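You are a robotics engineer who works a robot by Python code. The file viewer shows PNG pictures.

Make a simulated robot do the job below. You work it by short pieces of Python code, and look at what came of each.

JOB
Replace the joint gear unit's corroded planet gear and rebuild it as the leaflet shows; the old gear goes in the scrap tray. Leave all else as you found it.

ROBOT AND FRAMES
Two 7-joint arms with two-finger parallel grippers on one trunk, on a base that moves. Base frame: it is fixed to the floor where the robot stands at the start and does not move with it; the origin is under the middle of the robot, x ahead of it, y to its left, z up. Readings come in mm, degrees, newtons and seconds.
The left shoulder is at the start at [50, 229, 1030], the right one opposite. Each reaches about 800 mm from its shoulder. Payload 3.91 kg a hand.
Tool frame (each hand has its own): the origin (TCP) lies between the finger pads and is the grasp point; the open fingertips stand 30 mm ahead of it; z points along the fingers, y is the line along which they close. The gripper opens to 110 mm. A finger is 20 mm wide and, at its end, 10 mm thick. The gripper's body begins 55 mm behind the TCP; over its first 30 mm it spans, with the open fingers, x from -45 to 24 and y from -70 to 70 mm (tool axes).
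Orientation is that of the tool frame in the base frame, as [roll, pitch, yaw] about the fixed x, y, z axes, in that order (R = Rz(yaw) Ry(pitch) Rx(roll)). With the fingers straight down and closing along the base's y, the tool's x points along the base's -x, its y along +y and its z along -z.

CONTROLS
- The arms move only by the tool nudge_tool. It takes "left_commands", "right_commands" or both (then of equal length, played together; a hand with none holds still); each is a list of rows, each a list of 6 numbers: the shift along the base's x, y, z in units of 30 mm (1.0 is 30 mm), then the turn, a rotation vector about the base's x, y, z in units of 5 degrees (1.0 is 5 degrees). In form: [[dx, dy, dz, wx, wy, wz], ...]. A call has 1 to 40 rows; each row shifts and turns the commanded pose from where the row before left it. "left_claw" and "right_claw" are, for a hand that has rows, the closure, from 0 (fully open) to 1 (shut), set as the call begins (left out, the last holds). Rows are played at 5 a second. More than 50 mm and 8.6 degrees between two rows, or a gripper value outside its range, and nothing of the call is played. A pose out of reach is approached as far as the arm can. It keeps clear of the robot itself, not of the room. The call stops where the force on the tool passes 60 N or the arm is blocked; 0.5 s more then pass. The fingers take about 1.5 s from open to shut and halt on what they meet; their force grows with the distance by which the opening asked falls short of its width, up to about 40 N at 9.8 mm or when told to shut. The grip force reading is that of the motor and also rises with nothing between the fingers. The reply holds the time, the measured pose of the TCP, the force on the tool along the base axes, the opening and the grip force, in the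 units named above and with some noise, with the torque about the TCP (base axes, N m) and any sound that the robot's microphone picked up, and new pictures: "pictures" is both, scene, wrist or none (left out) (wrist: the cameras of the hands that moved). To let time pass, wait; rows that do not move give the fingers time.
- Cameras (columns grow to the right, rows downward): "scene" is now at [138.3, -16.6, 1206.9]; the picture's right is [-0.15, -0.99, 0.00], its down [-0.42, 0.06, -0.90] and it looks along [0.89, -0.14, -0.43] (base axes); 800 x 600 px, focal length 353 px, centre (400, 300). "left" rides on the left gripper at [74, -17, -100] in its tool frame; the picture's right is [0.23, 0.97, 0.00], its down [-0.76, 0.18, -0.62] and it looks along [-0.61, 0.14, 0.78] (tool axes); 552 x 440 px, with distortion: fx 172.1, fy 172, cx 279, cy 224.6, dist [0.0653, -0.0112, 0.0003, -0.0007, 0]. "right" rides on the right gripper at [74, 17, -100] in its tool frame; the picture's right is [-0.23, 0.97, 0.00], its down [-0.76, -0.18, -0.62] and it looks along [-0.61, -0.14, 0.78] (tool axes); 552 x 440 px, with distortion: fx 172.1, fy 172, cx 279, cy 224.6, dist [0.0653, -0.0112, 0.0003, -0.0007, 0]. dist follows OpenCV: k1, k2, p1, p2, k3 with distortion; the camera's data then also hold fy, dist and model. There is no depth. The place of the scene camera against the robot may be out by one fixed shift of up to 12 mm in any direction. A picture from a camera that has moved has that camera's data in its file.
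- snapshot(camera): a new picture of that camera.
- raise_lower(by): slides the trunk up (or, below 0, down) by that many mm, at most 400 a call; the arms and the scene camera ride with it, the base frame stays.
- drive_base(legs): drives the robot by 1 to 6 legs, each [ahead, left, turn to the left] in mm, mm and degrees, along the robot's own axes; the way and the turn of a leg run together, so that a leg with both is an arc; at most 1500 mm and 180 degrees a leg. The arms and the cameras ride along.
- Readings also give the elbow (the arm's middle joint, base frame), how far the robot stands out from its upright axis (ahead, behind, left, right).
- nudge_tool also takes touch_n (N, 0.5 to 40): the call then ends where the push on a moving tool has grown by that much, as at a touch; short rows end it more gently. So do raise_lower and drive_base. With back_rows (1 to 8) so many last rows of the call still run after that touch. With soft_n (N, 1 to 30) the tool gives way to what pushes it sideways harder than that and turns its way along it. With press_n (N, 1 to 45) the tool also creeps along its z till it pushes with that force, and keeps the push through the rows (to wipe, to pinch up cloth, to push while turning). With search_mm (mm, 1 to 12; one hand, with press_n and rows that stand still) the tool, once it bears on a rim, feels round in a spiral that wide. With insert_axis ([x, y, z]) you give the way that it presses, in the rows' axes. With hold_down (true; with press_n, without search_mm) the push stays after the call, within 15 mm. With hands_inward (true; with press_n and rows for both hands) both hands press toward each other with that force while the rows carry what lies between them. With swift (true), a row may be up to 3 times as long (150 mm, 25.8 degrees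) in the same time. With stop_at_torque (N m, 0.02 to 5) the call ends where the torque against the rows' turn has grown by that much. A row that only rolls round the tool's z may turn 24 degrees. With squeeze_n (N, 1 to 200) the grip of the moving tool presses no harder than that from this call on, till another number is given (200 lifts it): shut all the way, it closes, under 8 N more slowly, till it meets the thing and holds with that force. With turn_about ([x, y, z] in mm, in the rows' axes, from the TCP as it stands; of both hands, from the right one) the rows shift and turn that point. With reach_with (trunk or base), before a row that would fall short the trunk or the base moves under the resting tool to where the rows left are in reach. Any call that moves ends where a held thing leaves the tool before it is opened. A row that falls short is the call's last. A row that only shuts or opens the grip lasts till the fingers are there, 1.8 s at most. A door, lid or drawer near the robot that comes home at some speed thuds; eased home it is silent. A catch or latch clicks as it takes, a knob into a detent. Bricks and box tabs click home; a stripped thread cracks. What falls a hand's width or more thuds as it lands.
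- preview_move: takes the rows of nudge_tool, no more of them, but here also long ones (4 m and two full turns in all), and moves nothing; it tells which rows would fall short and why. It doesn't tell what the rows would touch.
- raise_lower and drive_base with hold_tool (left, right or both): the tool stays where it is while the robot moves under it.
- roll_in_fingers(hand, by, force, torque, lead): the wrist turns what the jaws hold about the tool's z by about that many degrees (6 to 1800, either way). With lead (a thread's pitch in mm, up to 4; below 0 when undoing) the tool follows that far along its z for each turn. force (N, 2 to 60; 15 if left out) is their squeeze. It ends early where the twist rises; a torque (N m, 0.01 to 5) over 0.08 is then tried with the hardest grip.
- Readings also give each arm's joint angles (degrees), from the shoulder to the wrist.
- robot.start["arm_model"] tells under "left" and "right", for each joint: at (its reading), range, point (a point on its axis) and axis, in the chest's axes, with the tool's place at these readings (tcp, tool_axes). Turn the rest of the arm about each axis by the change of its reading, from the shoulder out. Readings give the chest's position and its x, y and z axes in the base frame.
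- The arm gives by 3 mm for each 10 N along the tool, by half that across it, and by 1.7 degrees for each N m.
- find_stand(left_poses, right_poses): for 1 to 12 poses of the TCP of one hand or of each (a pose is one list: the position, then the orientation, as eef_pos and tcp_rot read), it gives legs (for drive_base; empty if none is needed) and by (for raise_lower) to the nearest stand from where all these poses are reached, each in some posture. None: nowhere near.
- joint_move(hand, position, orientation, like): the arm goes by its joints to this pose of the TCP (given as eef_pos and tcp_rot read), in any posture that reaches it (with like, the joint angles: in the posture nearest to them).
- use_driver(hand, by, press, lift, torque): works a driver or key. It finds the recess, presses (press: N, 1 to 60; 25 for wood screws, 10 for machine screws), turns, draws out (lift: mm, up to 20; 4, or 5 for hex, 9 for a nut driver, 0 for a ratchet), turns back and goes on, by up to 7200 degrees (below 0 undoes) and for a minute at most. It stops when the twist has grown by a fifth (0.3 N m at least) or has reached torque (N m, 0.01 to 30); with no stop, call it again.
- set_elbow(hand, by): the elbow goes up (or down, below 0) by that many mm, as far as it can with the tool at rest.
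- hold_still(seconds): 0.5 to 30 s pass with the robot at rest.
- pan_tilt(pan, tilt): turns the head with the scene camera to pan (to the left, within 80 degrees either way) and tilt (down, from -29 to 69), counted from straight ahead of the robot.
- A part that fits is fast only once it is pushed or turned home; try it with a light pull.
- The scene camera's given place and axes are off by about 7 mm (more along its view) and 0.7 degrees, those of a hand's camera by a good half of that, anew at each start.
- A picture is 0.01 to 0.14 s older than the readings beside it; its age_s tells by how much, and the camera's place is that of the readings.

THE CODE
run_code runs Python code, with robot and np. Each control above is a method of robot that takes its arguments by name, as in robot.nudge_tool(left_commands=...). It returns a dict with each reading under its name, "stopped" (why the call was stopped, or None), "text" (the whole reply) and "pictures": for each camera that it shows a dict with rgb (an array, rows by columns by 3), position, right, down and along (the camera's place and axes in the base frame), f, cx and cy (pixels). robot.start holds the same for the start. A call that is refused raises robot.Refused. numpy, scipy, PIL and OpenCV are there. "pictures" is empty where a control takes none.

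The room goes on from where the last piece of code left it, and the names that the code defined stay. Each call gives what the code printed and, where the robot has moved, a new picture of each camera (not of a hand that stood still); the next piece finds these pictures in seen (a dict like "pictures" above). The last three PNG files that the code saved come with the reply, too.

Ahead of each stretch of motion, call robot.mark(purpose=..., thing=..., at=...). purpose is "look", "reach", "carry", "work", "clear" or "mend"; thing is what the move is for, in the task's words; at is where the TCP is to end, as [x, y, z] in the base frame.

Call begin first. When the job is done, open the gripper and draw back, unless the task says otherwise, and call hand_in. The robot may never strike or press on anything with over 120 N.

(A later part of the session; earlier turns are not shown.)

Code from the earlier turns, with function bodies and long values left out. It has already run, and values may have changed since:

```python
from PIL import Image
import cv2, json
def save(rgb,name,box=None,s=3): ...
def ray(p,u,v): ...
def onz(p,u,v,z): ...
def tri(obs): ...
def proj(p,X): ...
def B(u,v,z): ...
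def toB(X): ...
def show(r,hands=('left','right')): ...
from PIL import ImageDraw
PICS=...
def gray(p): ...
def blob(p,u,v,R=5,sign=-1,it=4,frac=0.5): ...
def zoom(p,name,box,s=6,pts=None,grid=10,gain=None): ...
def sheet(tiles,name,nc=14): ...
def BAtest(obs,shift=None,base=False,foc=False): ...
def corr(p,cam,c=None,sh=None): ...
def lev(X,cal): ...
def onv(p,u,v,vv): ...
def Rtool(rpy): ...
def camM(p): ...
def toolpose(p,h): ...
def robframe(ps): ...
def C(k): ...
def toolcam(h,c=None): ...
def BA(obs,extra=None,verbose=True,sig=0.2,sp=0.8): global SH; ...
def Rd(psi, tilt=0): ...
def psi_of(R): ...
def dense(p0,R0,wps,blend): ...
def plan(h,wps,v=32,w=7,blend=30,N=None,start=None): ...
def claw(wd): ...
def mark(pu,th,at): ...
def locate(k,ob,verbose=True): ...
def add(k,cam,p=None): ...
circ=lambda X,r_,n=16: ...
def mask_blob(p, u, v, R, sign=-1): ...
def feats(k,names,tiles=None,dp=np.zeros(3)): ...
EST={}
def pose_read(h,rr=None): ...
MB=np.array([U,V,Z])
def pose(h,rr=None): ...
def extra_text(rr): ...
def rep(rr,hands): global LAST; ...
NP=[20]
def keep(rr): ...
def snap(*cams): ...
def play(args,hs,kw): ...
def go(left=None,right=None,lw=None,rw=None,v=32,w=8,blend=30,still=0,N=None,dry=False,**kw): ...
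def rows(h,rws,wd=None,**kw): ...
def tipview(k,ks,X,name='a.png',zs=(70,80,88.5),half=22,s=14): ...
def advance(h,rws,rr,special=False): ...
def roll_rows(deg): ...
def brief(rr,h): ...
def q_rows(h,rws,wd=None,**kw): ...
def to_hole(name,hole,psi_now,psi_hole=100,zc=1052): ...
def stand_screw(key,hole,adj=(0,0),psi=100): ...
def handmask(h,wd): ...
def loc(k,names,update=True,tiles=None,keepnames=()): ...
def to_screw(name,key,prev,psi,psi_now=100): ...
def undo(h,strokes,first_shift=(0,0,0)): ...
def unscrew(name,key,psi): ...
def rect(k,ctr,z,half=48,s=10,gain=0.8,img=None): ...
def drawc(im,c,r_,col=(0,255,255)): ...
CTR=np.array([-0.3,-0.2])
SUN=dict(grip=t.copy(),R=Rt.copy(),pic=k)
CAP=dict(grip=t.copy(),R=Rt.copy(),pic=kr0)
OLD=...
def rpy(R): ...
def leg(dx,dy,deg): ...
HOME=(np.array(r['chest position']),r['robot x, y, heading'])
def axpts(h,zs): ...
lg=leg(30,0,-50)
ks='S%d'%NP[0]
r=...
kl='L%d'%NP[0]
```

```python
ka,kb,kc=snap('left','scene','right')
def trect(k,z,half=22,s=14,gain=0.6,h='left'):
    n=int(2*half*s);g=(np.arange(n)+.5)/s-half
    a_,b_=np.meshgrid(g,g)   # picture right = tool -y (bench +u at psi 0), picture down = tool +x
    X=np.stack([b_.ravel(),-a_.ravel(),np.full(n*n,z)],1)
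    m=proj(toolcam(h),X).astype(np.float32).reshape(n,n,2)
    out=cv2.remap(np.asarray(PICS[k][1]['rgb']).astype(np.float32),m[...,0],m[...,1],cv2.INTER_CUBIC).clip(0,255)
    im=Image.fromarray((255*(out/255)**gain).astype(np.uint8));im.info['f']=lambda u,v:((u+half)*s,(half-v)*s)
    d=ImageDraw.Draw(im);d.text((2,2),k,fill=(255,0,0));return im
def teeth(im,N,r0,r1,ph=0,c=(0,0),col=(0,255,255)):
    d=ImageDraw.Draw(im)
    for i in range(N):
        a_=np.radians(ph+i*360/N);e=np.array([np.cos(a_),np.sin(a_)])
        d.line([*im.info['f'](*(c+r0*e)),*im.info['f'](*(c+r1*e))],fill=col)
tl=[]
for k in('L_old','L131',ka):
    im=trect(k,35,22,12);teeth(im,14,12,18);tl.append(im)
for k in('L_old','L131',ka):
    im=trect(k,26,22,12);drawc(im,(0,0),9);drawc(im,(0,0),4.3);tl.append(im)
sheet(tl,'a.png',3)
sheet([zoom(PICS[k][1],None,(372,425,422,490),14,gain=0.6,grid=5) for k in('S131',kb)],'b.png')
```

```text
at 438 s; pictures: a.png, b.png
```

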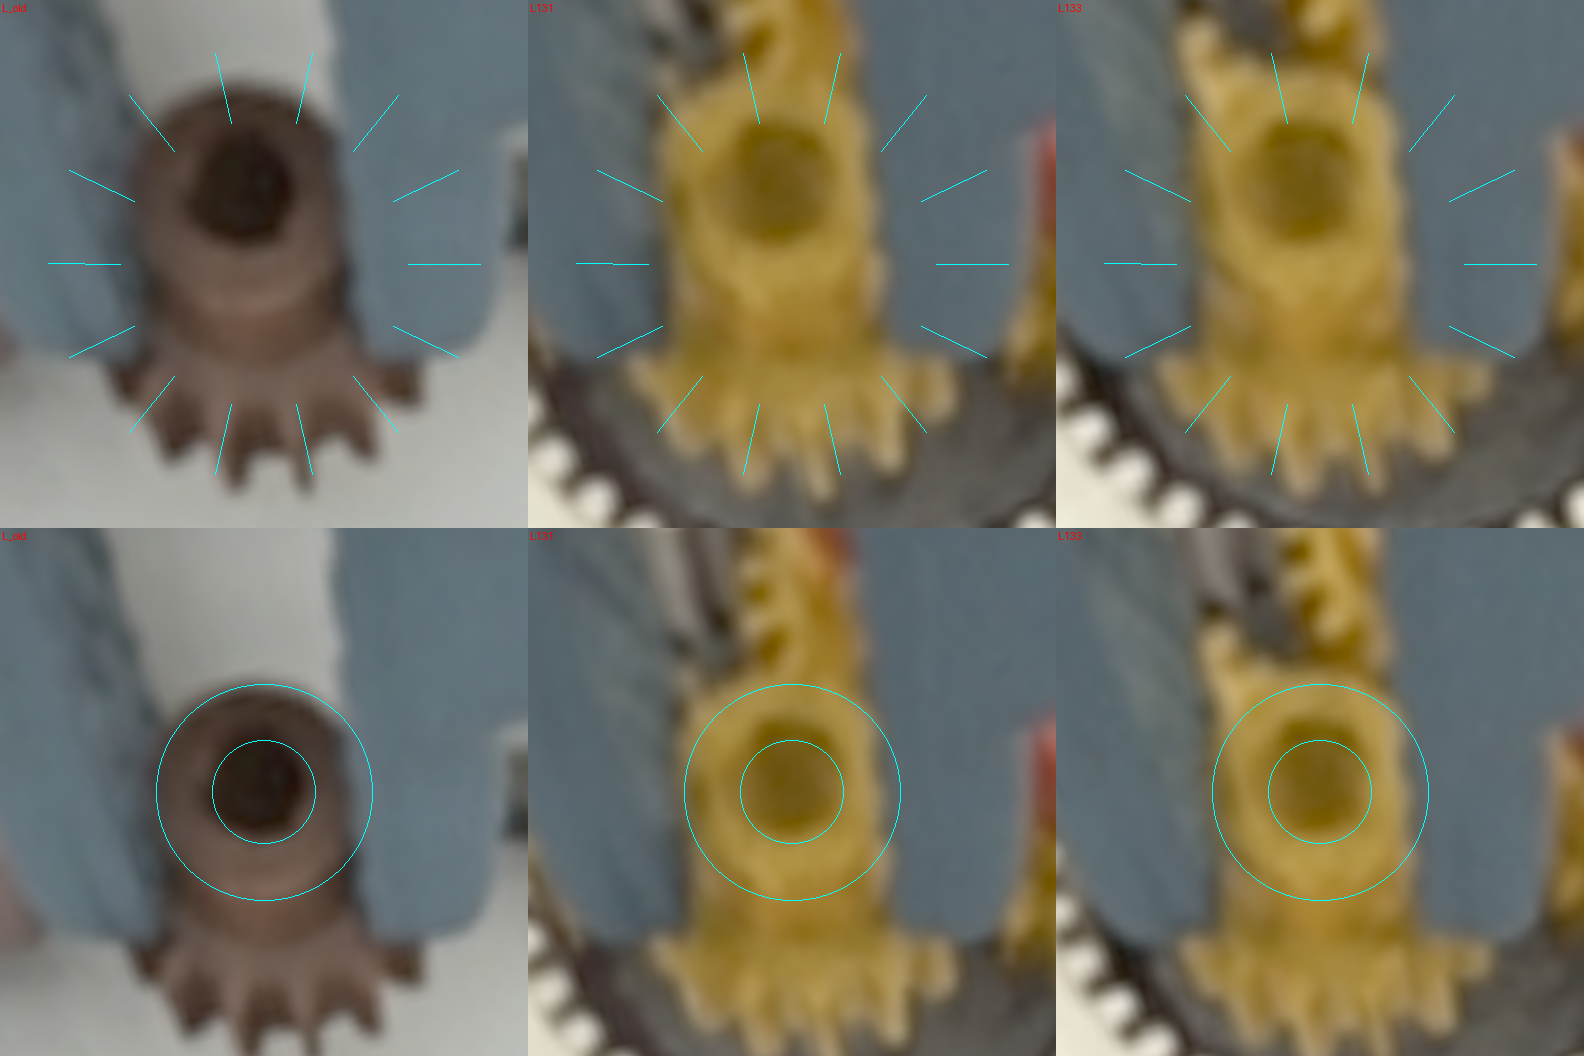

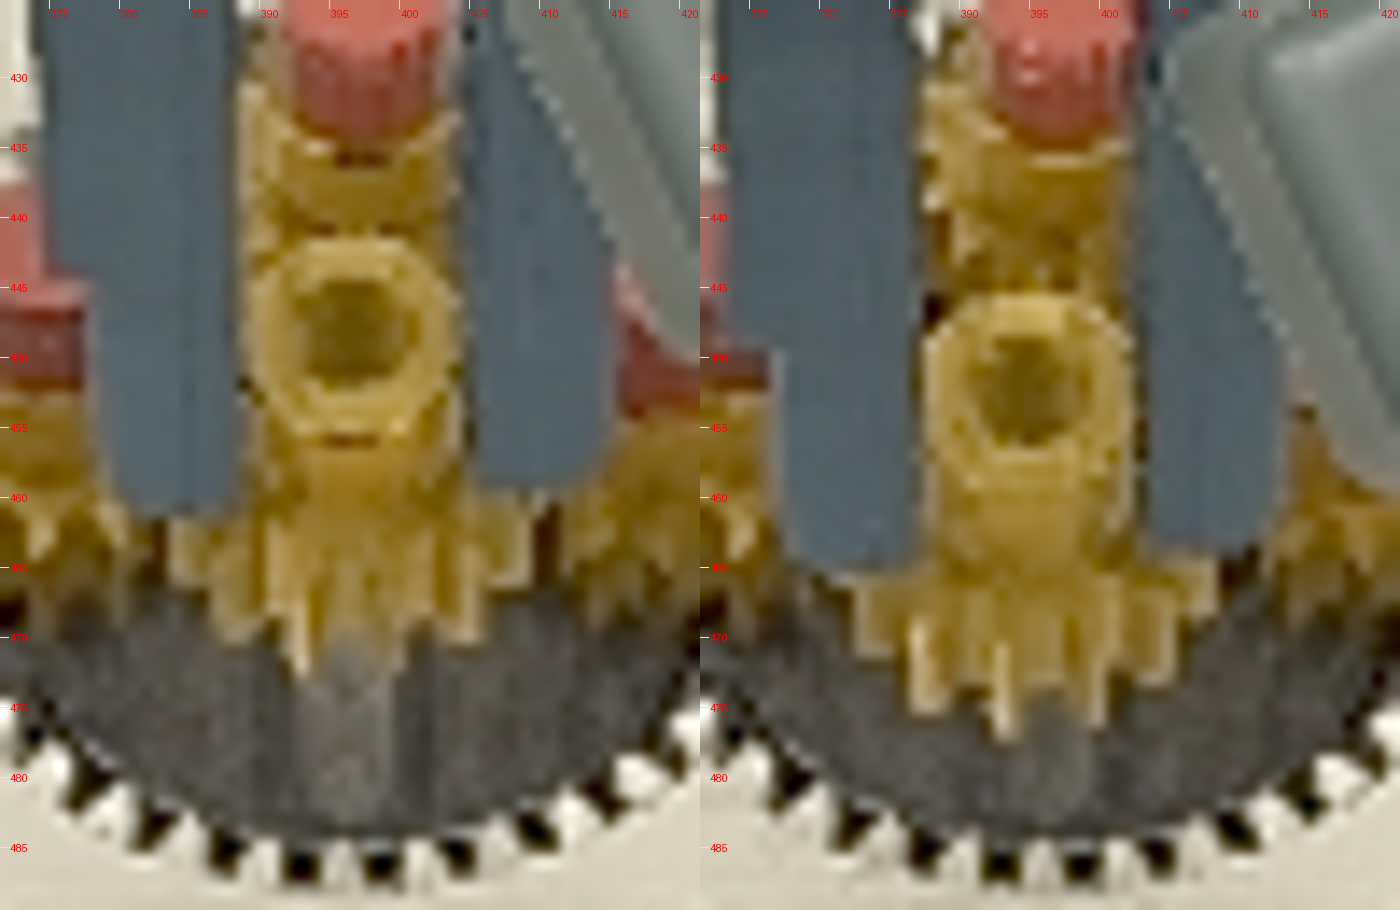

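```python
loc(kb,['rFL','rFR','m1','m2','big']);loc(ka,['rFL','rFR','rBR','big','m1','m2'],update=False)
print('hub top, scene',[toB(onz(C(kb),394.0,452.5,z)) for z in(941,942,943)])
print('hub top, left',[toB(onz(C(ka),277.0,205.3,z)) for z in(941,942,943)])
print('old hub top seated, scene',toB(onz(C('S117'),*blob(PICS['S117'][1],393,466,4,sign=1),920.6)),'pin top left cam',toB(onz(C('L119'),276.8,209.7,920.6)))
def phase(k,z,c,angs,r0=12.5,r1=15.5,h='left',N=14,fn=None):
    a_=np.radians(np.arange(*angs,1.0));rr=np.linspace(r0,r1,7)
    img=np.asarray(PICS[k][1]['rgb']).astype(np.float32);f=img[...,0]-img[...,2] if fn is None else fn(img)
    uu=c[0]+rr[:,None]*np.cos(a_);vv=c[1]+rr[:,None]*np.sin(a_)
    m=proj(toolcam(h),np.stack([-vv.ravel(),-uu.ravel(),np.full(uu.size,z)],1)).astype(np.float32)
    s=cv2.remap(f,m[:,0].reshape(uu.shape),m[:,1].reshape(uu.shape),cv2.INTER_CUBIC).mean(0)
    A=np.stack([np.cos(N*a_),np.sin(N*a_),np.ones_like(a_),a_,a_**2],1);x=np.linalg.lstsq(A,s,rcond=None)[0]
    return round(np.degrees(np.arctan2(x[1],x[0]))/N,1),round(np.hypot(x[0],x[1]),1)
for k in('L_old',OLD['airpic'],'L_new','L131',ka):
    print(k,[phase(k,z,(-0.5,0.8),(-135,-50),13.5,15.5) for z in(43,45,47)])
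```

```text
S133 used 5/5 res rFL:0.1 rFR:0.1 m1:0.2 m2:0.1 big:0.2 [-0.14 -0.01 -0.15]
L133 used 6/6 res rFL:0.6 rFR:0.3 rBR:0.2 big:0.1 m1:0.4 m2:0.0 TCP map [ -1.03 -27.31 968.63] est was [ -1.14 -26.83 969.9 ] lean [-0.36  0.23]
hub top, scene [array([ -2.57, -25.18, 941.  ]), array([ -2.55, -25.86, 942.  ]), array([ -2.52, -26.54, 943.  ])]
hub top, left [array([ -2.25, -24.98, 941.  ]), array([ -2.07, -25.59, 942.  ]), array([ -1.89, -26.19, 943.  ])]
old hub top seated, scene [  0.52 -26.69 920.6 ] pin top left cam [ -0.58 -26.46 920.6 ]
L_old [(np.float64(-1.8), np.float64(4.4)), (np.float64(-2.3), np.float64(4.0)), (np.float64(-3.2), np.float64(3.0))]
L120 [(np.float64(-0.7), np.float64(2.9)), (np.float64(-1.1), np.float64(3.5)), (np.float64(-1.6), np.float64(3.5))]
L_new [(np.float64(-4.6), np.float64(11.5)), (np.float64(-5.2), np.float64(12.2)), (np.float64(-5.9), np.float64(9.9))]
L131 [(np.float64(-4.6), np.float64(15.1)), (np.float64(-5.0), np.float64(17.3)), (np.float64(-5.5), np.float64(15.3))]
L133 [(np.float64(4.0), np.float64(14.0)), (np.float64(3.4), np.float64(16.4)), (np.float64(2.8), np.float64(14.7))]
at 438 s; pictures: none, as the robot has not moved
```

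```python
mark('mend','new planet gear',[0.7,-27.3,970])
r=rows('left',[[0,0,1.5],[0.9,-0.1,0,-0.05,-0.1,-5],[0.8,-0.1,0,-0.05,-0.1,-5],[0,0,-0.5],[0,0,0]],pictures='both')
def gearcheck():
    kl='L%d'%NP[0];ks='S%d'%NP[0];t,Rt=loc(kl,['rFL','rFR','rBL','rBR','big','m1','m2'],update=False);loc(ks,['rFL','rFR','m1','m2','big'])
    z=t[2]-26.4
    a_=mask_blob(PICS[kl][1],277,205,4.5);u,v=proj(C(ks),B(t[0]-1,t[1]+1.2,z))[0];b_=mask_blob(PICS[ks][1],u,v,3.5)
    print('bore by left',toB(onz(C(kl),*a_,z)),'by scene',toB(onz(C(ks),*b_,z)),'phase',phase(kl,45,(-0.5,0.8),(-135,-50),13.5,15.5),'psi',psi_of(Rt))
    sheet([zoom(PICS[kl][1],None,(250,165,305,230),11,gain=0.6,grid=5,pts=[a_]),zoom(PICS[ks][1],None,(370,428,425,493),11,gain=0.6,grid=5,pts=[b_])],'a.png')
gearcheck()
```

```text
t 439.1 stopped:  []
  left read [ -1.45 -27.86 970.5 ] est [  0.56 -27.03 970.9 ] psi -5.5 lean [0.02 0.2 ] F [-0.05  0.3  -0.8 ] T [0.04 0.01 0.  ] w 15.7 g 40.3 q [98, 18, -93, 109, -83, 87, -96]
  pics 134 ['scene', 'left']
L134 used 6/6 res rFL:0.6 rFR:0.3 rBR:0.2 big:0.2 m1:0.4 m2:0.1 TCP map [  0.36 -27.36 970.45] est was [  0.56 -27.03 970.9 ] lean [0.12 0.2 ]
S134 used 5/5 res rFL:0.0 rFR:0.1 m1:0.2 m2:0.1 big:0.2 [-0.12  0.01 -0.26]
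bore by left [  0.26 -25.66 944.05] by scene [  0.06 -25.95 944.05] phase (np.float64(3.5), np.float64(15.1)) psi -5.692632201773165
at 439 s; pictures: scene, left, a.png
```

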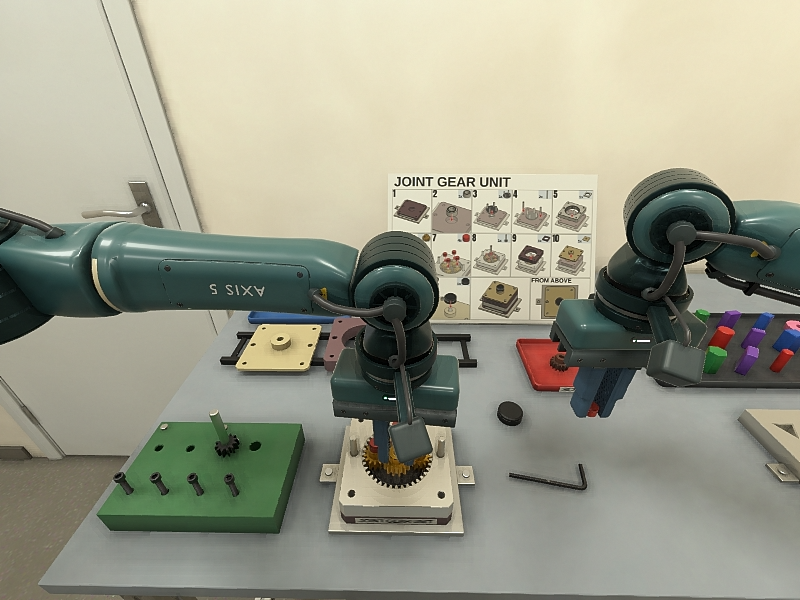

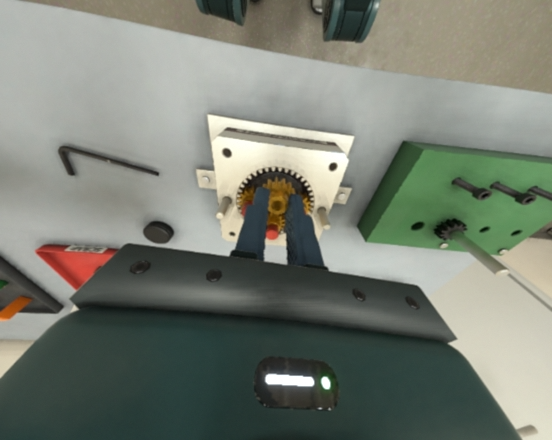

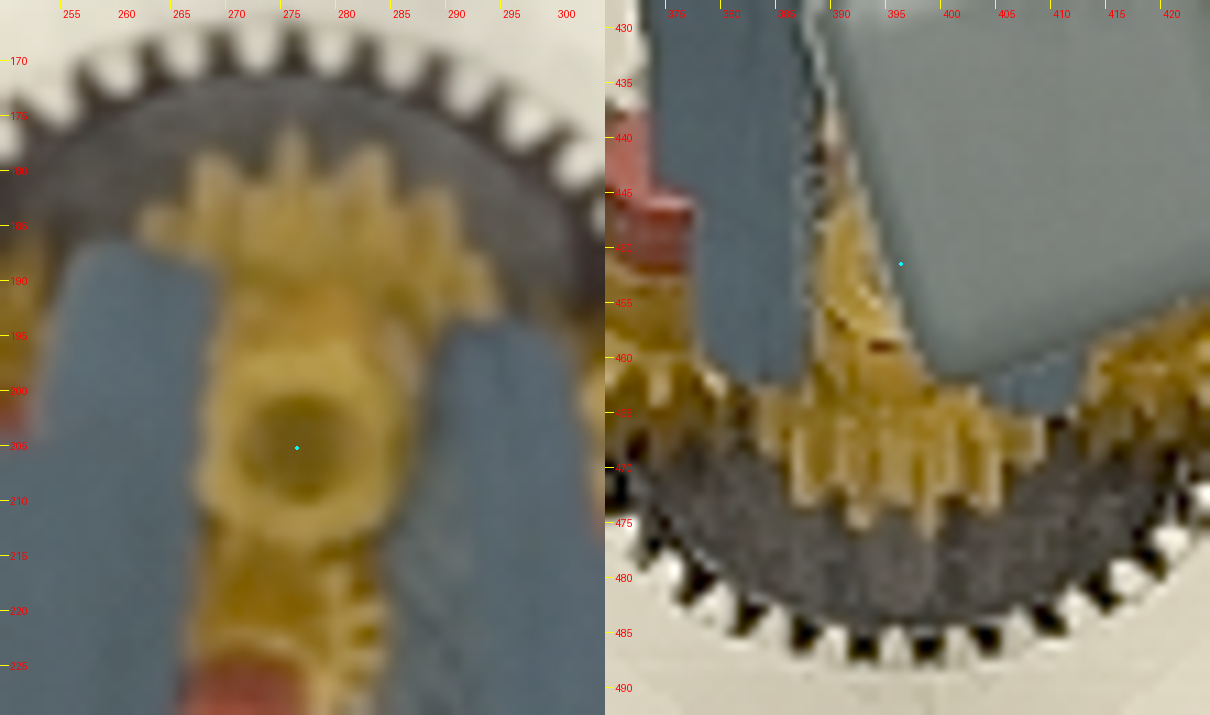

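```python
mark('carry','new planet gear',[0.2,-27.5,937.5])
r=rows('left',[[-0.1,-0.25,-1]]+[[0,0,-1]]*6+[[0,0,-2]]*6+[[0,0,-1.5]]*13,touch_n=6,pictures='both')
kl='L%d'%NP[0];t,Rt=loc(kl,['rFL','rFR','rBL','rBR','big','m1','m2'],update=False)
sheet([zoom(PICS[k][1],None,(245,170,310,230),11,gain=0.6,grid=5) for k in(kl,OLD['pic'])],'a.png')
```

```text
t 444.5 stopped: stopped in row 25 (left hand): the force on the tool changed by as much as was asked; the commanded pose now l []
  left read [ -1.  -28.7 938.9] est [  0.46 -27.28 938.9 ] psi -5.4 lean [-0.07  0.31] F [ 0.44 -0.23  0.3 ] T [0.04 0.04 0.03] w 15.7 g 40.1 q [95, 18, -96, 109, -87, 85, -95]
  pics 135 ['scene', 'left']
L135 used 4/5 res rFL:0.1 rFR:0.3 big:0.4 m2:0.5 TCP map [  0.99 -27.59 937.83] est was [  0.46 -27.28 938.9 ] lean [-0.04  0.32]
at 445 s; pictures: scene, left, a.png
```

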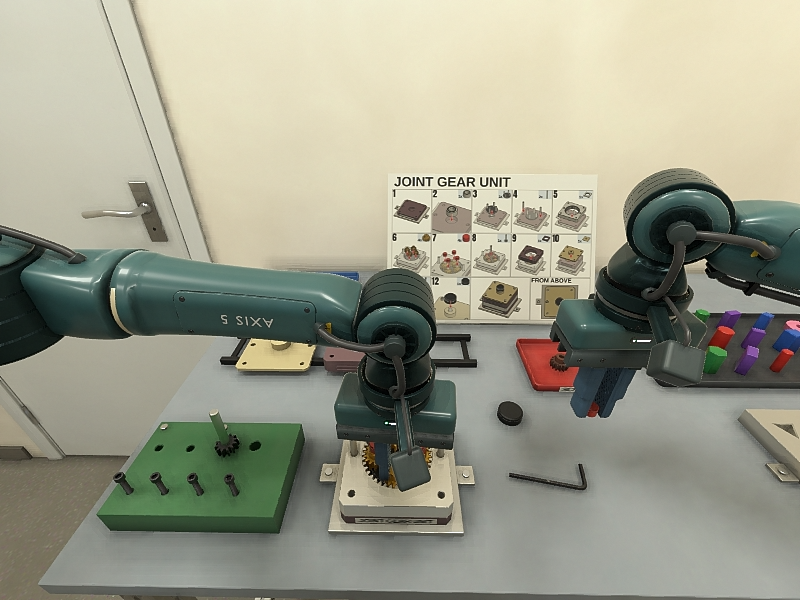

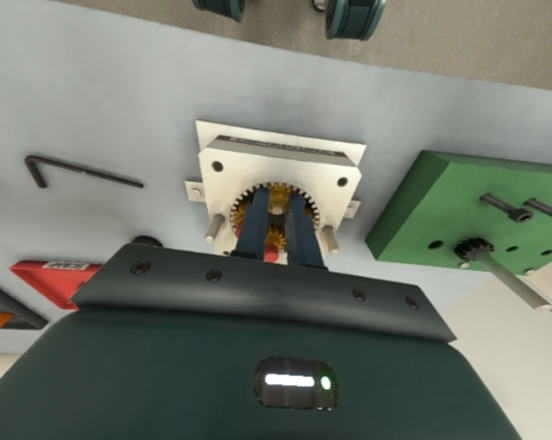

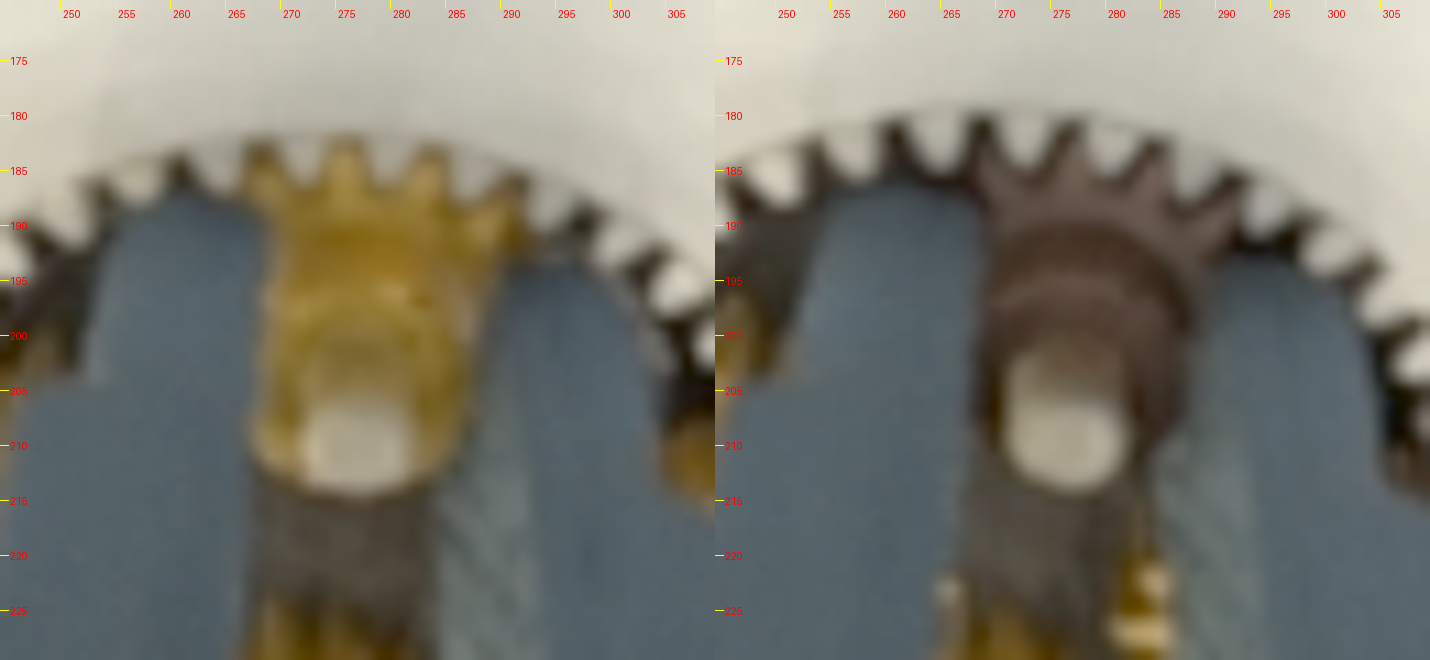

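```python
EST['left'][0]=np.array([0.6,-27.4,937.8])
mark('clear','new planet gear',[-212.3,10.8,1003])
r=rows('left',[[0,0,0]],wd=25)
r=go(left=[([0.6,-27.4,1010],Rd(-3)),([-212.3,10.8,1025],Rd(0)),([-212.3,10.8,1003],Rd(0))],v=30,blend=25,pictures='both')
kl='L%d'%NP[0];ks='S%d'%NP[0];loc(ks,['rFL','rFR','rBL','rBR','m1','big'])
im=rect(ks,CTR,902.5,50,10)
for a_ in range(4): drawc(im,CTR+26*np.array([np.cos(a_*np.pi/2),np.sin(a_*np.pi/2)]),16)
im.save('a.png')
u,v=proj(C(ks),B(-0.2,-26.4,920.6))[0];q=mask_blob(PICS[ks][1],u,v,3.5,1);print('pin',toB(onz(C(ks),*q,920.6)))
zoom(PICS[ks][1],'b.png',(376,445,416,490),16,gain=0.7,grid=5,pts=[q])
```

```text
t 445.1 stopped:  []
  left read [ -0.35 -27.17 938.8 ] est [  0.6 -27.4 937.8] psi -5.4 lean [-0.08  0.21] Fm [ 0.29 -0.08  0.03] T [-0.01  0.01  0.02] w 24.6 g 0.0 q [95, 18, -96, 109, -87, 85, -95]
t 447.9 stopped:  []
  left read [-212.56   10.36 1004.1 ] est [-212.34   10.73 1003.17] psi -0.2 lean [ 0.1 -0.2] F [-0.49 -0.69  0.3 ] T [ 0.03 -0.01  0.  ] w 24.6 g 0.0 q [98, 54, -88, 114, -82, 95, -120]
  pics 137 ['scene', 'left']
S137 used 6/6 res rFL:0.3 rFR:0.1 rBL:0.2 rBR:0.1 m1:0.3 big:0.0 [ 0.05 -0.39  0.43]
pin [  0.12 -27.   920.6 ]
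at 448 s; pictures: scene, left, a.png, b.png
```

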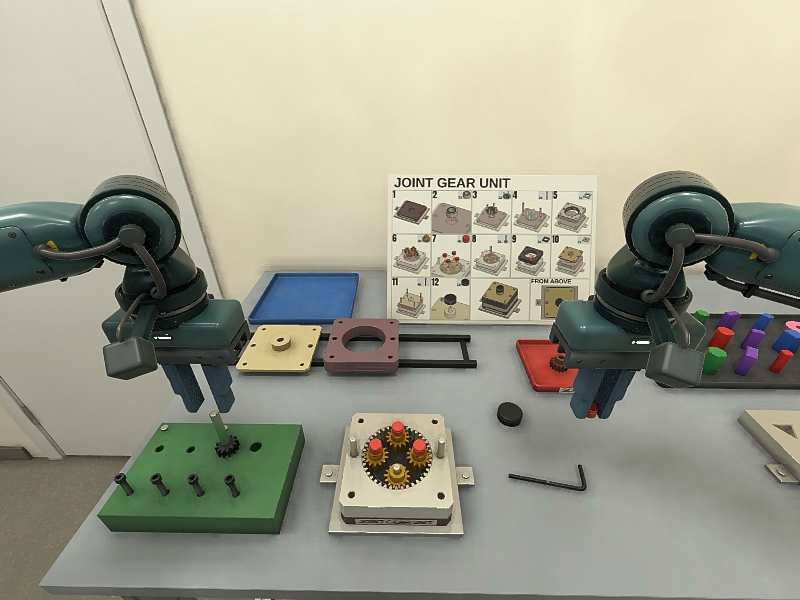

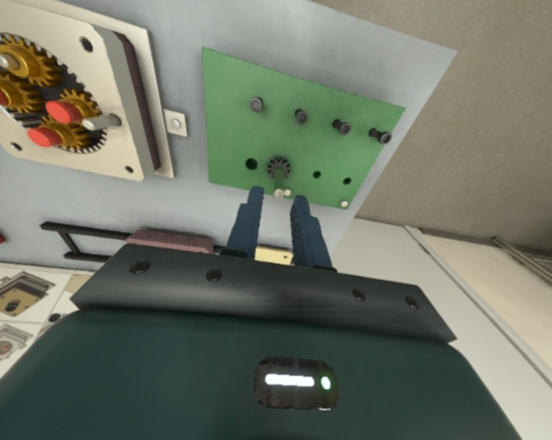

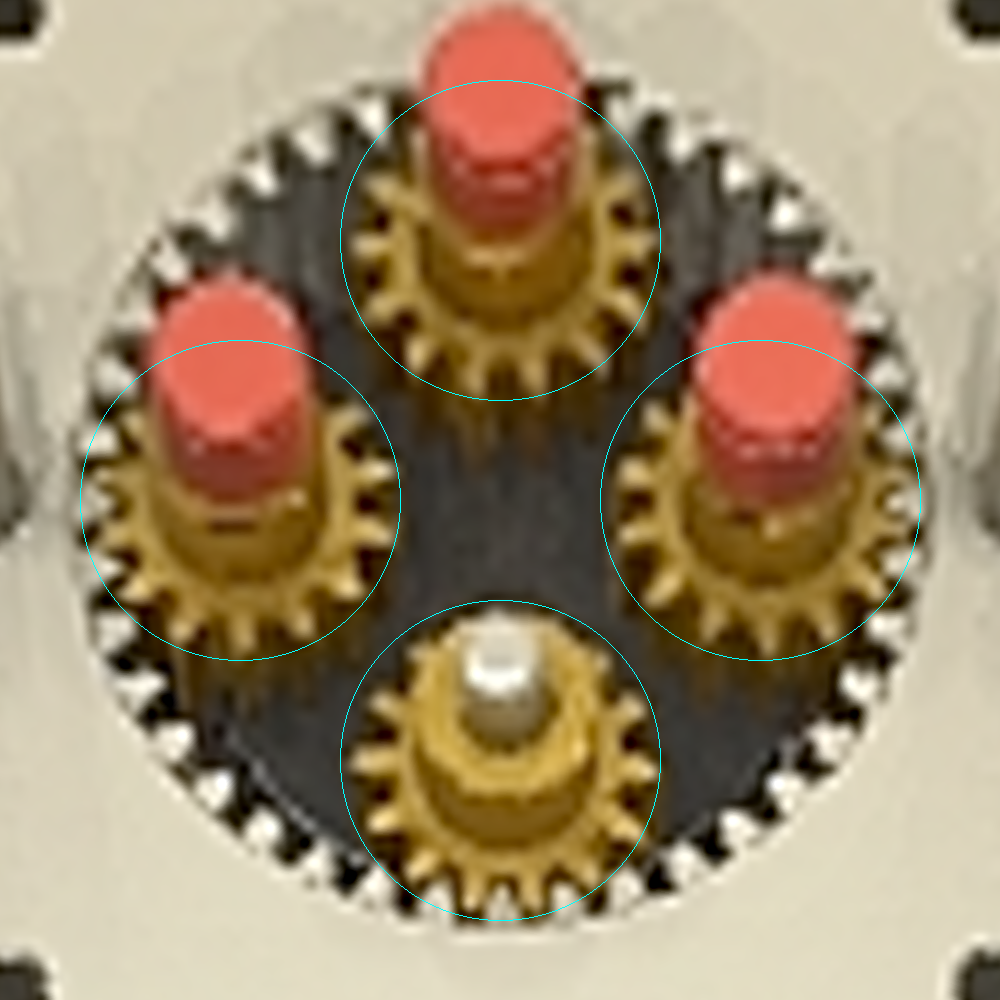

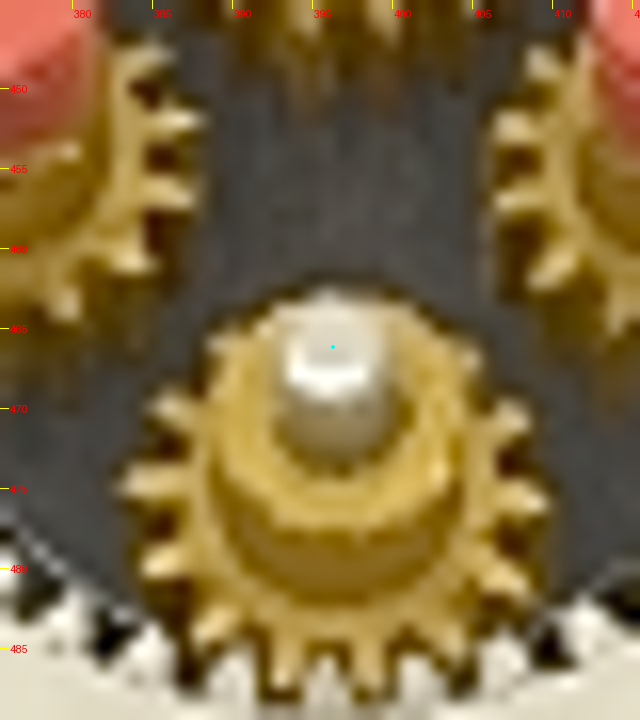

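```python
mark('carry','red cap',[0,-26.6,948])
r=go(right=[([60,-20,1000],None),([-0.2,-26.7,985],Rd(0)),([-0.2,-26.7,961],Rd(0))],v=24,blend=20,still=2,pictures='both')
kr='R%d'%NP[0];ks='S%d'%NP[0];t,Rt=loc(kr,['rFL','rFR','rBL','rBR','big','m2'],update=False);loc(ks,['rFL','rFR','m1','big'])
print('ref',CAP['grip'],np.degrees(MB@CAP['R'][:,2])[:2])
sheet([zoom(PICS[k][1],None,(255,175,305,230),10,gain=0.6,grid=5,pts=axpts('right',[23.5,35])) for k in(kr,CAP['pic'],'R114')]+[zoom(PICS[ks][1],None,(372,435,422,490),10,gain=0.6,grid=5,pts=proj(C(ks),[B(0,-26.6,z) for z in(920.6,t[2]-23.5,t[2]-35)]))],'a.png',2)
```

```text
t 451.1 stopped:  []
  right read [ -0.8  -26.94 962.2 ] est [ -0.29 -26.74 961.18] psi 0.3 lean [-0.2 -0. ] Fm [-0.12 -0.1  -0.39] T [-0.04 -0.04  0.01] w 13.8 g 40.1 q [92, 16, -88, 107, -88, 92, -89]
  pics 138 ['scene', 'right']
R138 used 4/4 res rFL:0.1 rFR:0.4 rBL:0.2 big:0.5 TCP map [ -0.02 -26.56 961.92] est was [ -0.29 -26.74 961.18] lean [-0.18  0.02]
S138 used 4/4 res rFL:0.1 rFR:0.1 m1:0.1 big:0.3 [-0.08 -0.13  0.09]
ref [ -0.41 -26.73 947.89] [-0.23  0.15]
at 451 s; pictures: scene, right, a.png
```

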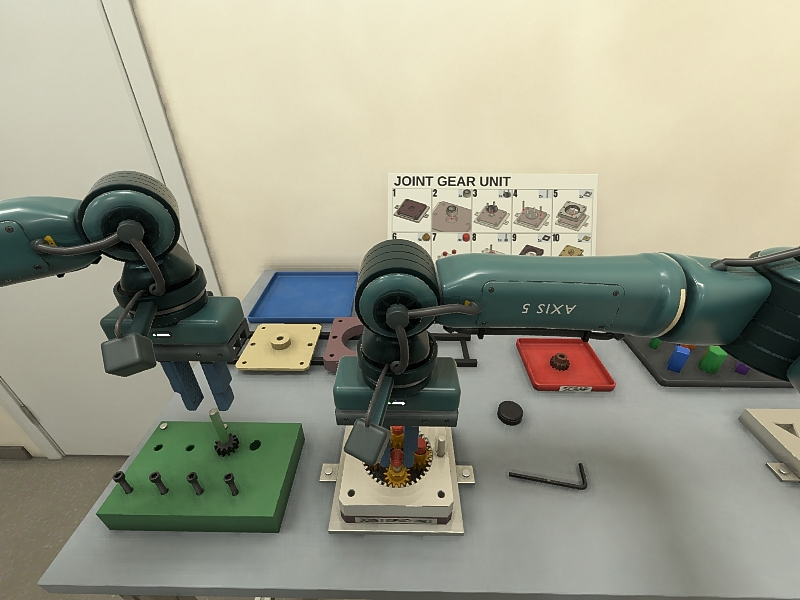

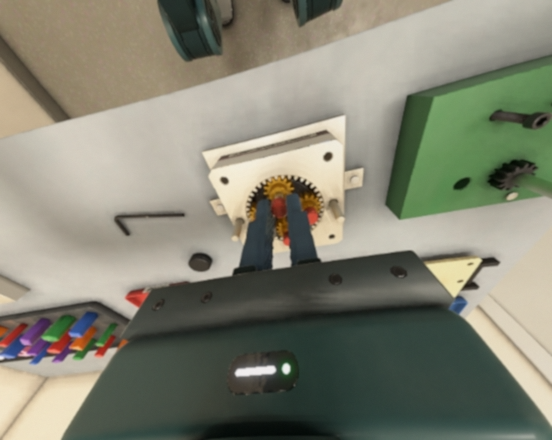

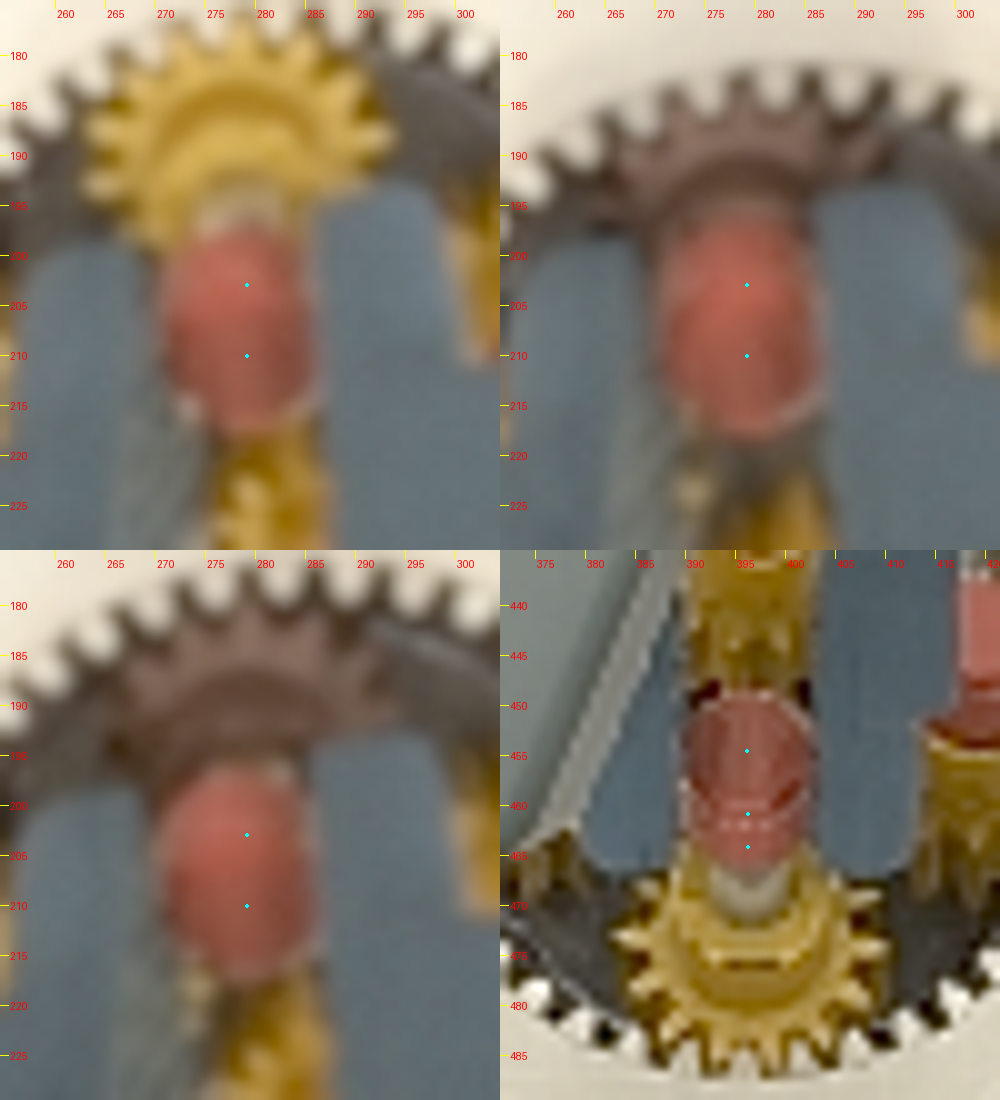

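```python
EST['right'][0]=t.copy()
r=rows('right',[[0,-0.1,-2],[0,0,-2]]+[[0,0,-1]]*12,touch_n=6,pictures='both')
kr='R%d'%NP[0];ks='S%d'%NP[0];t,Rt=loc(kr,['rFL','rFR','rBL','rBR','big','m2'],update=False)
sheet([zoom(PICS[k][1],None,(255,175,305,230),10,gain=0.6,grid=5,pts=axpts('right',[23.5,35])) for k in(kr,CAP['pic'])]+[zoom(PICS[ks][1],None,(372,435,422,490),10,gain=0.6,grid=5)],'a.png',3)
```

```text
t 454.7 stopped: stopped in row 14 (right hand): the force on the tool changed by as much as was asked; the commanded pose now  [('heard', 'snap')]
  right read [  0.24 -27.06 948.7 ] est [ -0.02 -26.66 948.7 ] psi 0.3 lean [0.1 0.1] F [ 0.79  0.13 -0.7 ] T [ 0.05  0.01 -0.03] w 13.8 g 39.7 q [90, 16, -89, 107, -89, 91, -89]
  pics 139 ['scene', 'right']
R139 used 4/4 res rFL:0.1 rFR:0.5 rBL:0.4 big:0.2 TCP map [ -0.26 -27.34 948.2 ] est was [ -0.02 -26.66 948.7 ] lean [-0.01  0.09]
at 455 s; pictures: scene, right, a.png
```

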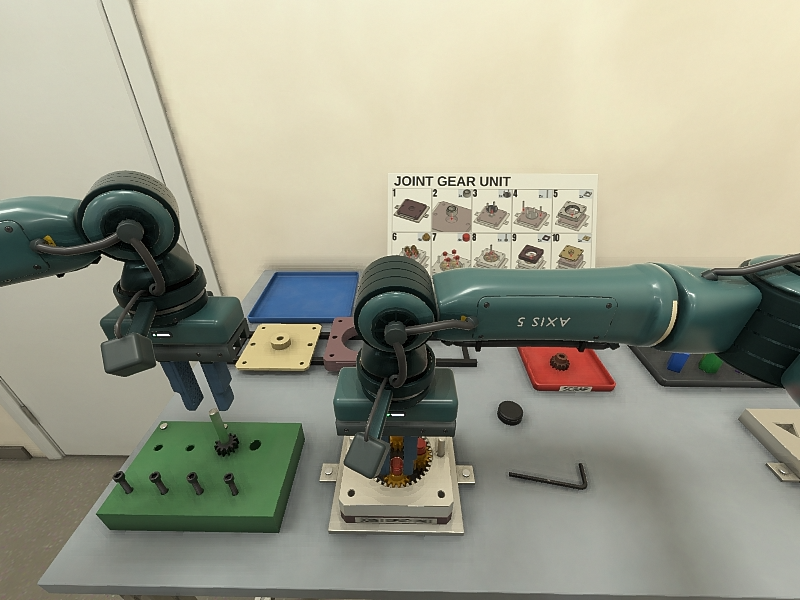

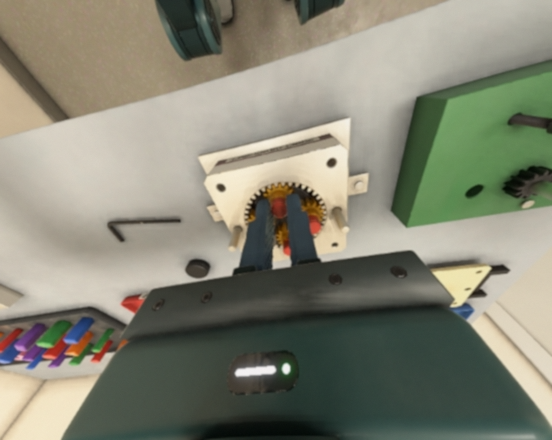

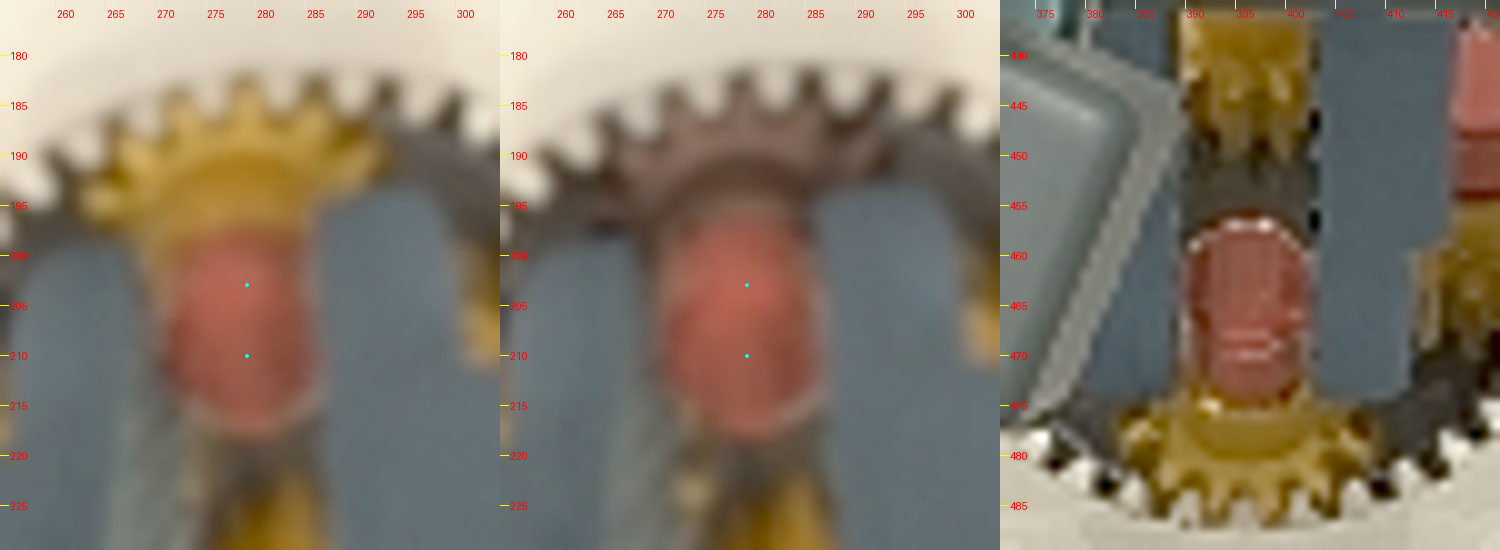

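```python
mark('work','red cap',[0,-27,947])
r=rows('right',[[0,0,-1]]*4+[[0,0,0]]*2)
r=rows('right',[[0,0,1.8]]*3+[[0,0,0]]*3,pictures='wrist')
t,Rt=loc('R%d'%NP[0],['rFL','rFR','rBL','rBR','big','m2'],update=False)
```

```text
t 455.9 stopped:  []
  right read [  0.18 -27.28 948.5 ] est [ -0.02 -26.66 944.7 ] psi 0.2 lean [-0.   0.2] Fm [ 1.17 -0.81  9.16] T [ 0.02 -0.02 -0.02] w 13.8 g 39.8 q [90, 16, -89, 107, -90, 91, -89]
t 457.2 stopped:  []
  right read [  0.19 -26.77 948.8 ] est [ -0.02 -26.66 950.1 ] psi 0.3 lean [0.1 0.1] Fm [-0.01 -1.44  0.69] T [ 0.03 -0.   -0.01] w 13.8 g 39.7 q [90, 16, -89, 107, -89, 91, -89]
  pics 141 ['right']
R141 used 4/4 res rFL:0.1 rFR:0.4 rBL:0.2 big:0.2 TCP map [ -0.24 -26.97 948.35] est was [ -0.02 -26.66 950.1 ] lean [-0.02  0.03]
at 457 s; pictures: scene
```

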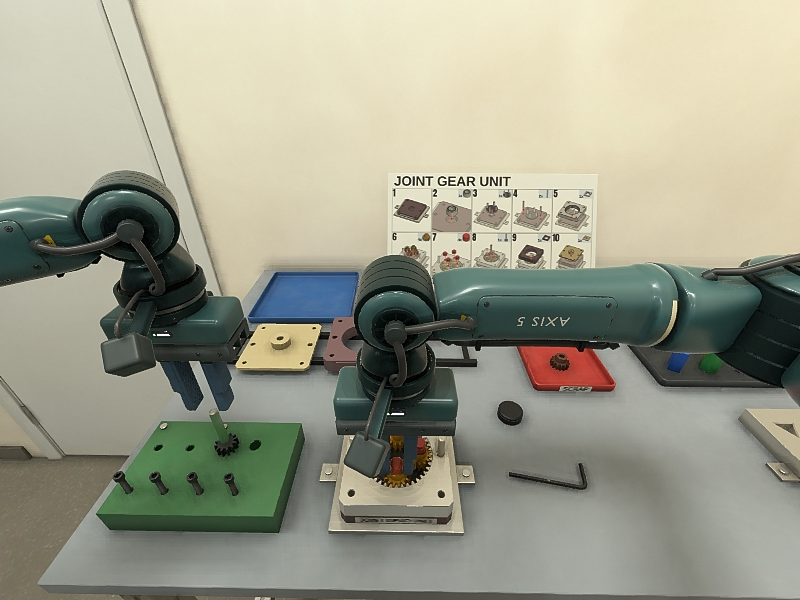

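```python
r=rows('right',[[0,0,1]]*2+[[0,0,0]]*3,pictures='wrist')
t,Rt=loc('R%d'%NP[0],['rFL','rFR','rBL','rBR','big','m2'],update=False)
```

```text
t 458.3 stopped:  []
  right read [ -0.83 -25.52 949.1 ] est [ -0.02 -26.66 952.1 ] psi 0.3 lean [0. 0.] Fm [-0.23  1.48 -4.37] T [ 0.03 -0.    0.01] w 13.8 g 40.2 q [91, 16, -89, 106, -89, 91, -89]
  pics 142 ['right']
R142 used 4/4 res rFL:0.1 rFR:0.3 rBL:0.2 big:0.2 TCP map [ -0.13 -25.77 949.58] est was [ -0.02 -26.66 952.1 ] lean [-0.06 -0.09]
at 458 s; pictures: scene
```

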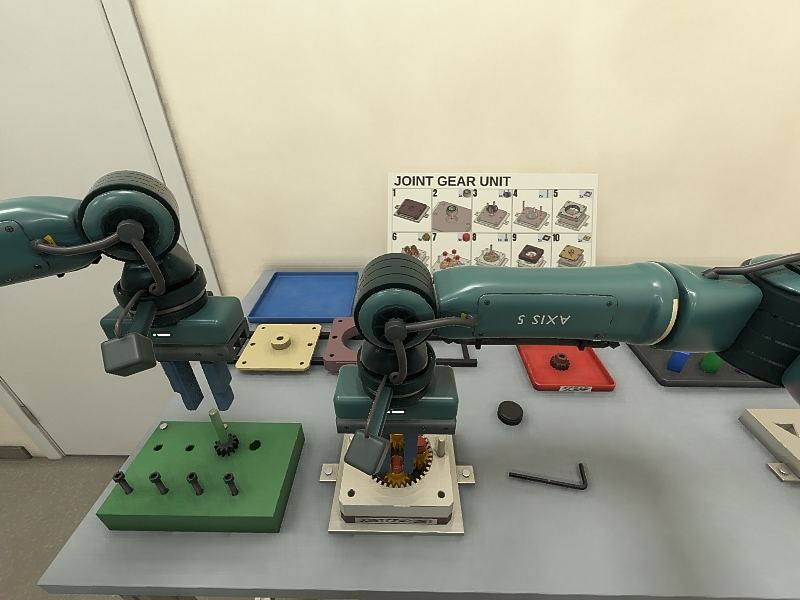

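```python
mark('clear','red cap',[250,60,1010])
r=rows('right',[[0,0,-1]]*2)
r=rows('right',[[0,0,0]],wd=26)
EST['right'][0]=np.array([-0.2,-26.9,948.3])
loc('L137',['rFL','rBL','m1','m2','big'],update=False)
mark('reach','sun shaft',[-212.3,10.8,974])
r=go(right=[([-0.2,-26.9,1005],None),([250,60,1010],Rd(0))],left=[([-212.3,10.8,974.2],Rd(0))],lw=20,v=30,blend=22,still=1,pictures='both')
kl='L%d'%NP[0];ks='S%d'%NP[0];t,Rt=loc(kl,['rFL','rBL','m1','m2','big'],update=False)
loc(ks,['rFL','rFR','rBL','rBR','big'])
im=rect(ks,CTR,902.5,50,10)
for a_ in range(4): drawc(im,CTR+26*np.array([np.cos(a_*np.pi/2),np.sin(a_*np.pi/2)]),16)
teeth(im,12,9.5,14,0,CTR,(255,0,255));im.save('a.png')
sheet([zoom(PICS[k][1],None,(255,160,300,225),11,gain=0.6,grid=5) for k in(kl,SUN['parkpic'],SUN['pic'])],'b.png')
```

```text
t 458.9 stopped:  []
  right read [ -0.17 -27.03 948.5 ] est [ -0.02 -26.66 950.1 ] psi 0.3 lean [-0.   0.2] F [-0.25  1.48 -2.8 ] T [ 0.06 -0.01 -0.01] w 13.8 g 40.3 q [90, 16, -89, 107, -89, 91, -89]
t 459.4 stopped:  []
  right read [  0.21 -28.08 948.1 ] est [ -0.02 -26.66 950.1 ] psi 0.3 lean [-0.   0.2] Fm [ 0.07  0.55 -0.55] T [ 0.01  0.02 -0.04] w 25.7 g 0.1 q [90, 16, -89, 107, -89, 91, -89]
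L137 used 5/5 res rFL:0.2 rBL:0.3 m1:0.2 m2:0.3 big:0.2 TCP map [-211.58   11.22 1003.29] est was [-212.34   10.73 1003.17] lean [ 0.1  -0.23]
t 462.4 stopped:  []
  left read [-213.58   10.39  975.8 ] est [-212.3   10.8  974.2] psi -0.3 lean [ 0.1 -0.3] F [ 1.09 -0.42 -0.5 ] T [ 0.   -0.01  0.05] w 19.8 g 0.0 q [97, 55, -92, 116, -84, 92, -120]
  right read [ 249.95   59.56 1011.1 ] est [ 249.99   59.93 1010.17] psi -0.2 lean [-0.2  0.2] F [ 0.43 -0.13 -0.2 ] T [-0.01 -0.01 -0.04] w 25.7 g 0.1 q [94, 53, -83, 104, -85, 100, -128]
  pics 145 ['scene', 'right', 'left']
L145 used 5/5 res rFL:0.1 rBL:0.1 m1:0.2 m2:0.0 big:0.1 TCP map [-212.1    10.79  974.95] est was [-212.3   10.8  974.2] lean [ 0.12 -0.33]
S145 used 5/5 res rFL:0.1 rFR:0.1 rBL:0.2 rBR:0.0 big:0.2 [-0.06 -0.1  -0.05]
at 462 s; pictures: scene, right, left, a.png, b.png
```

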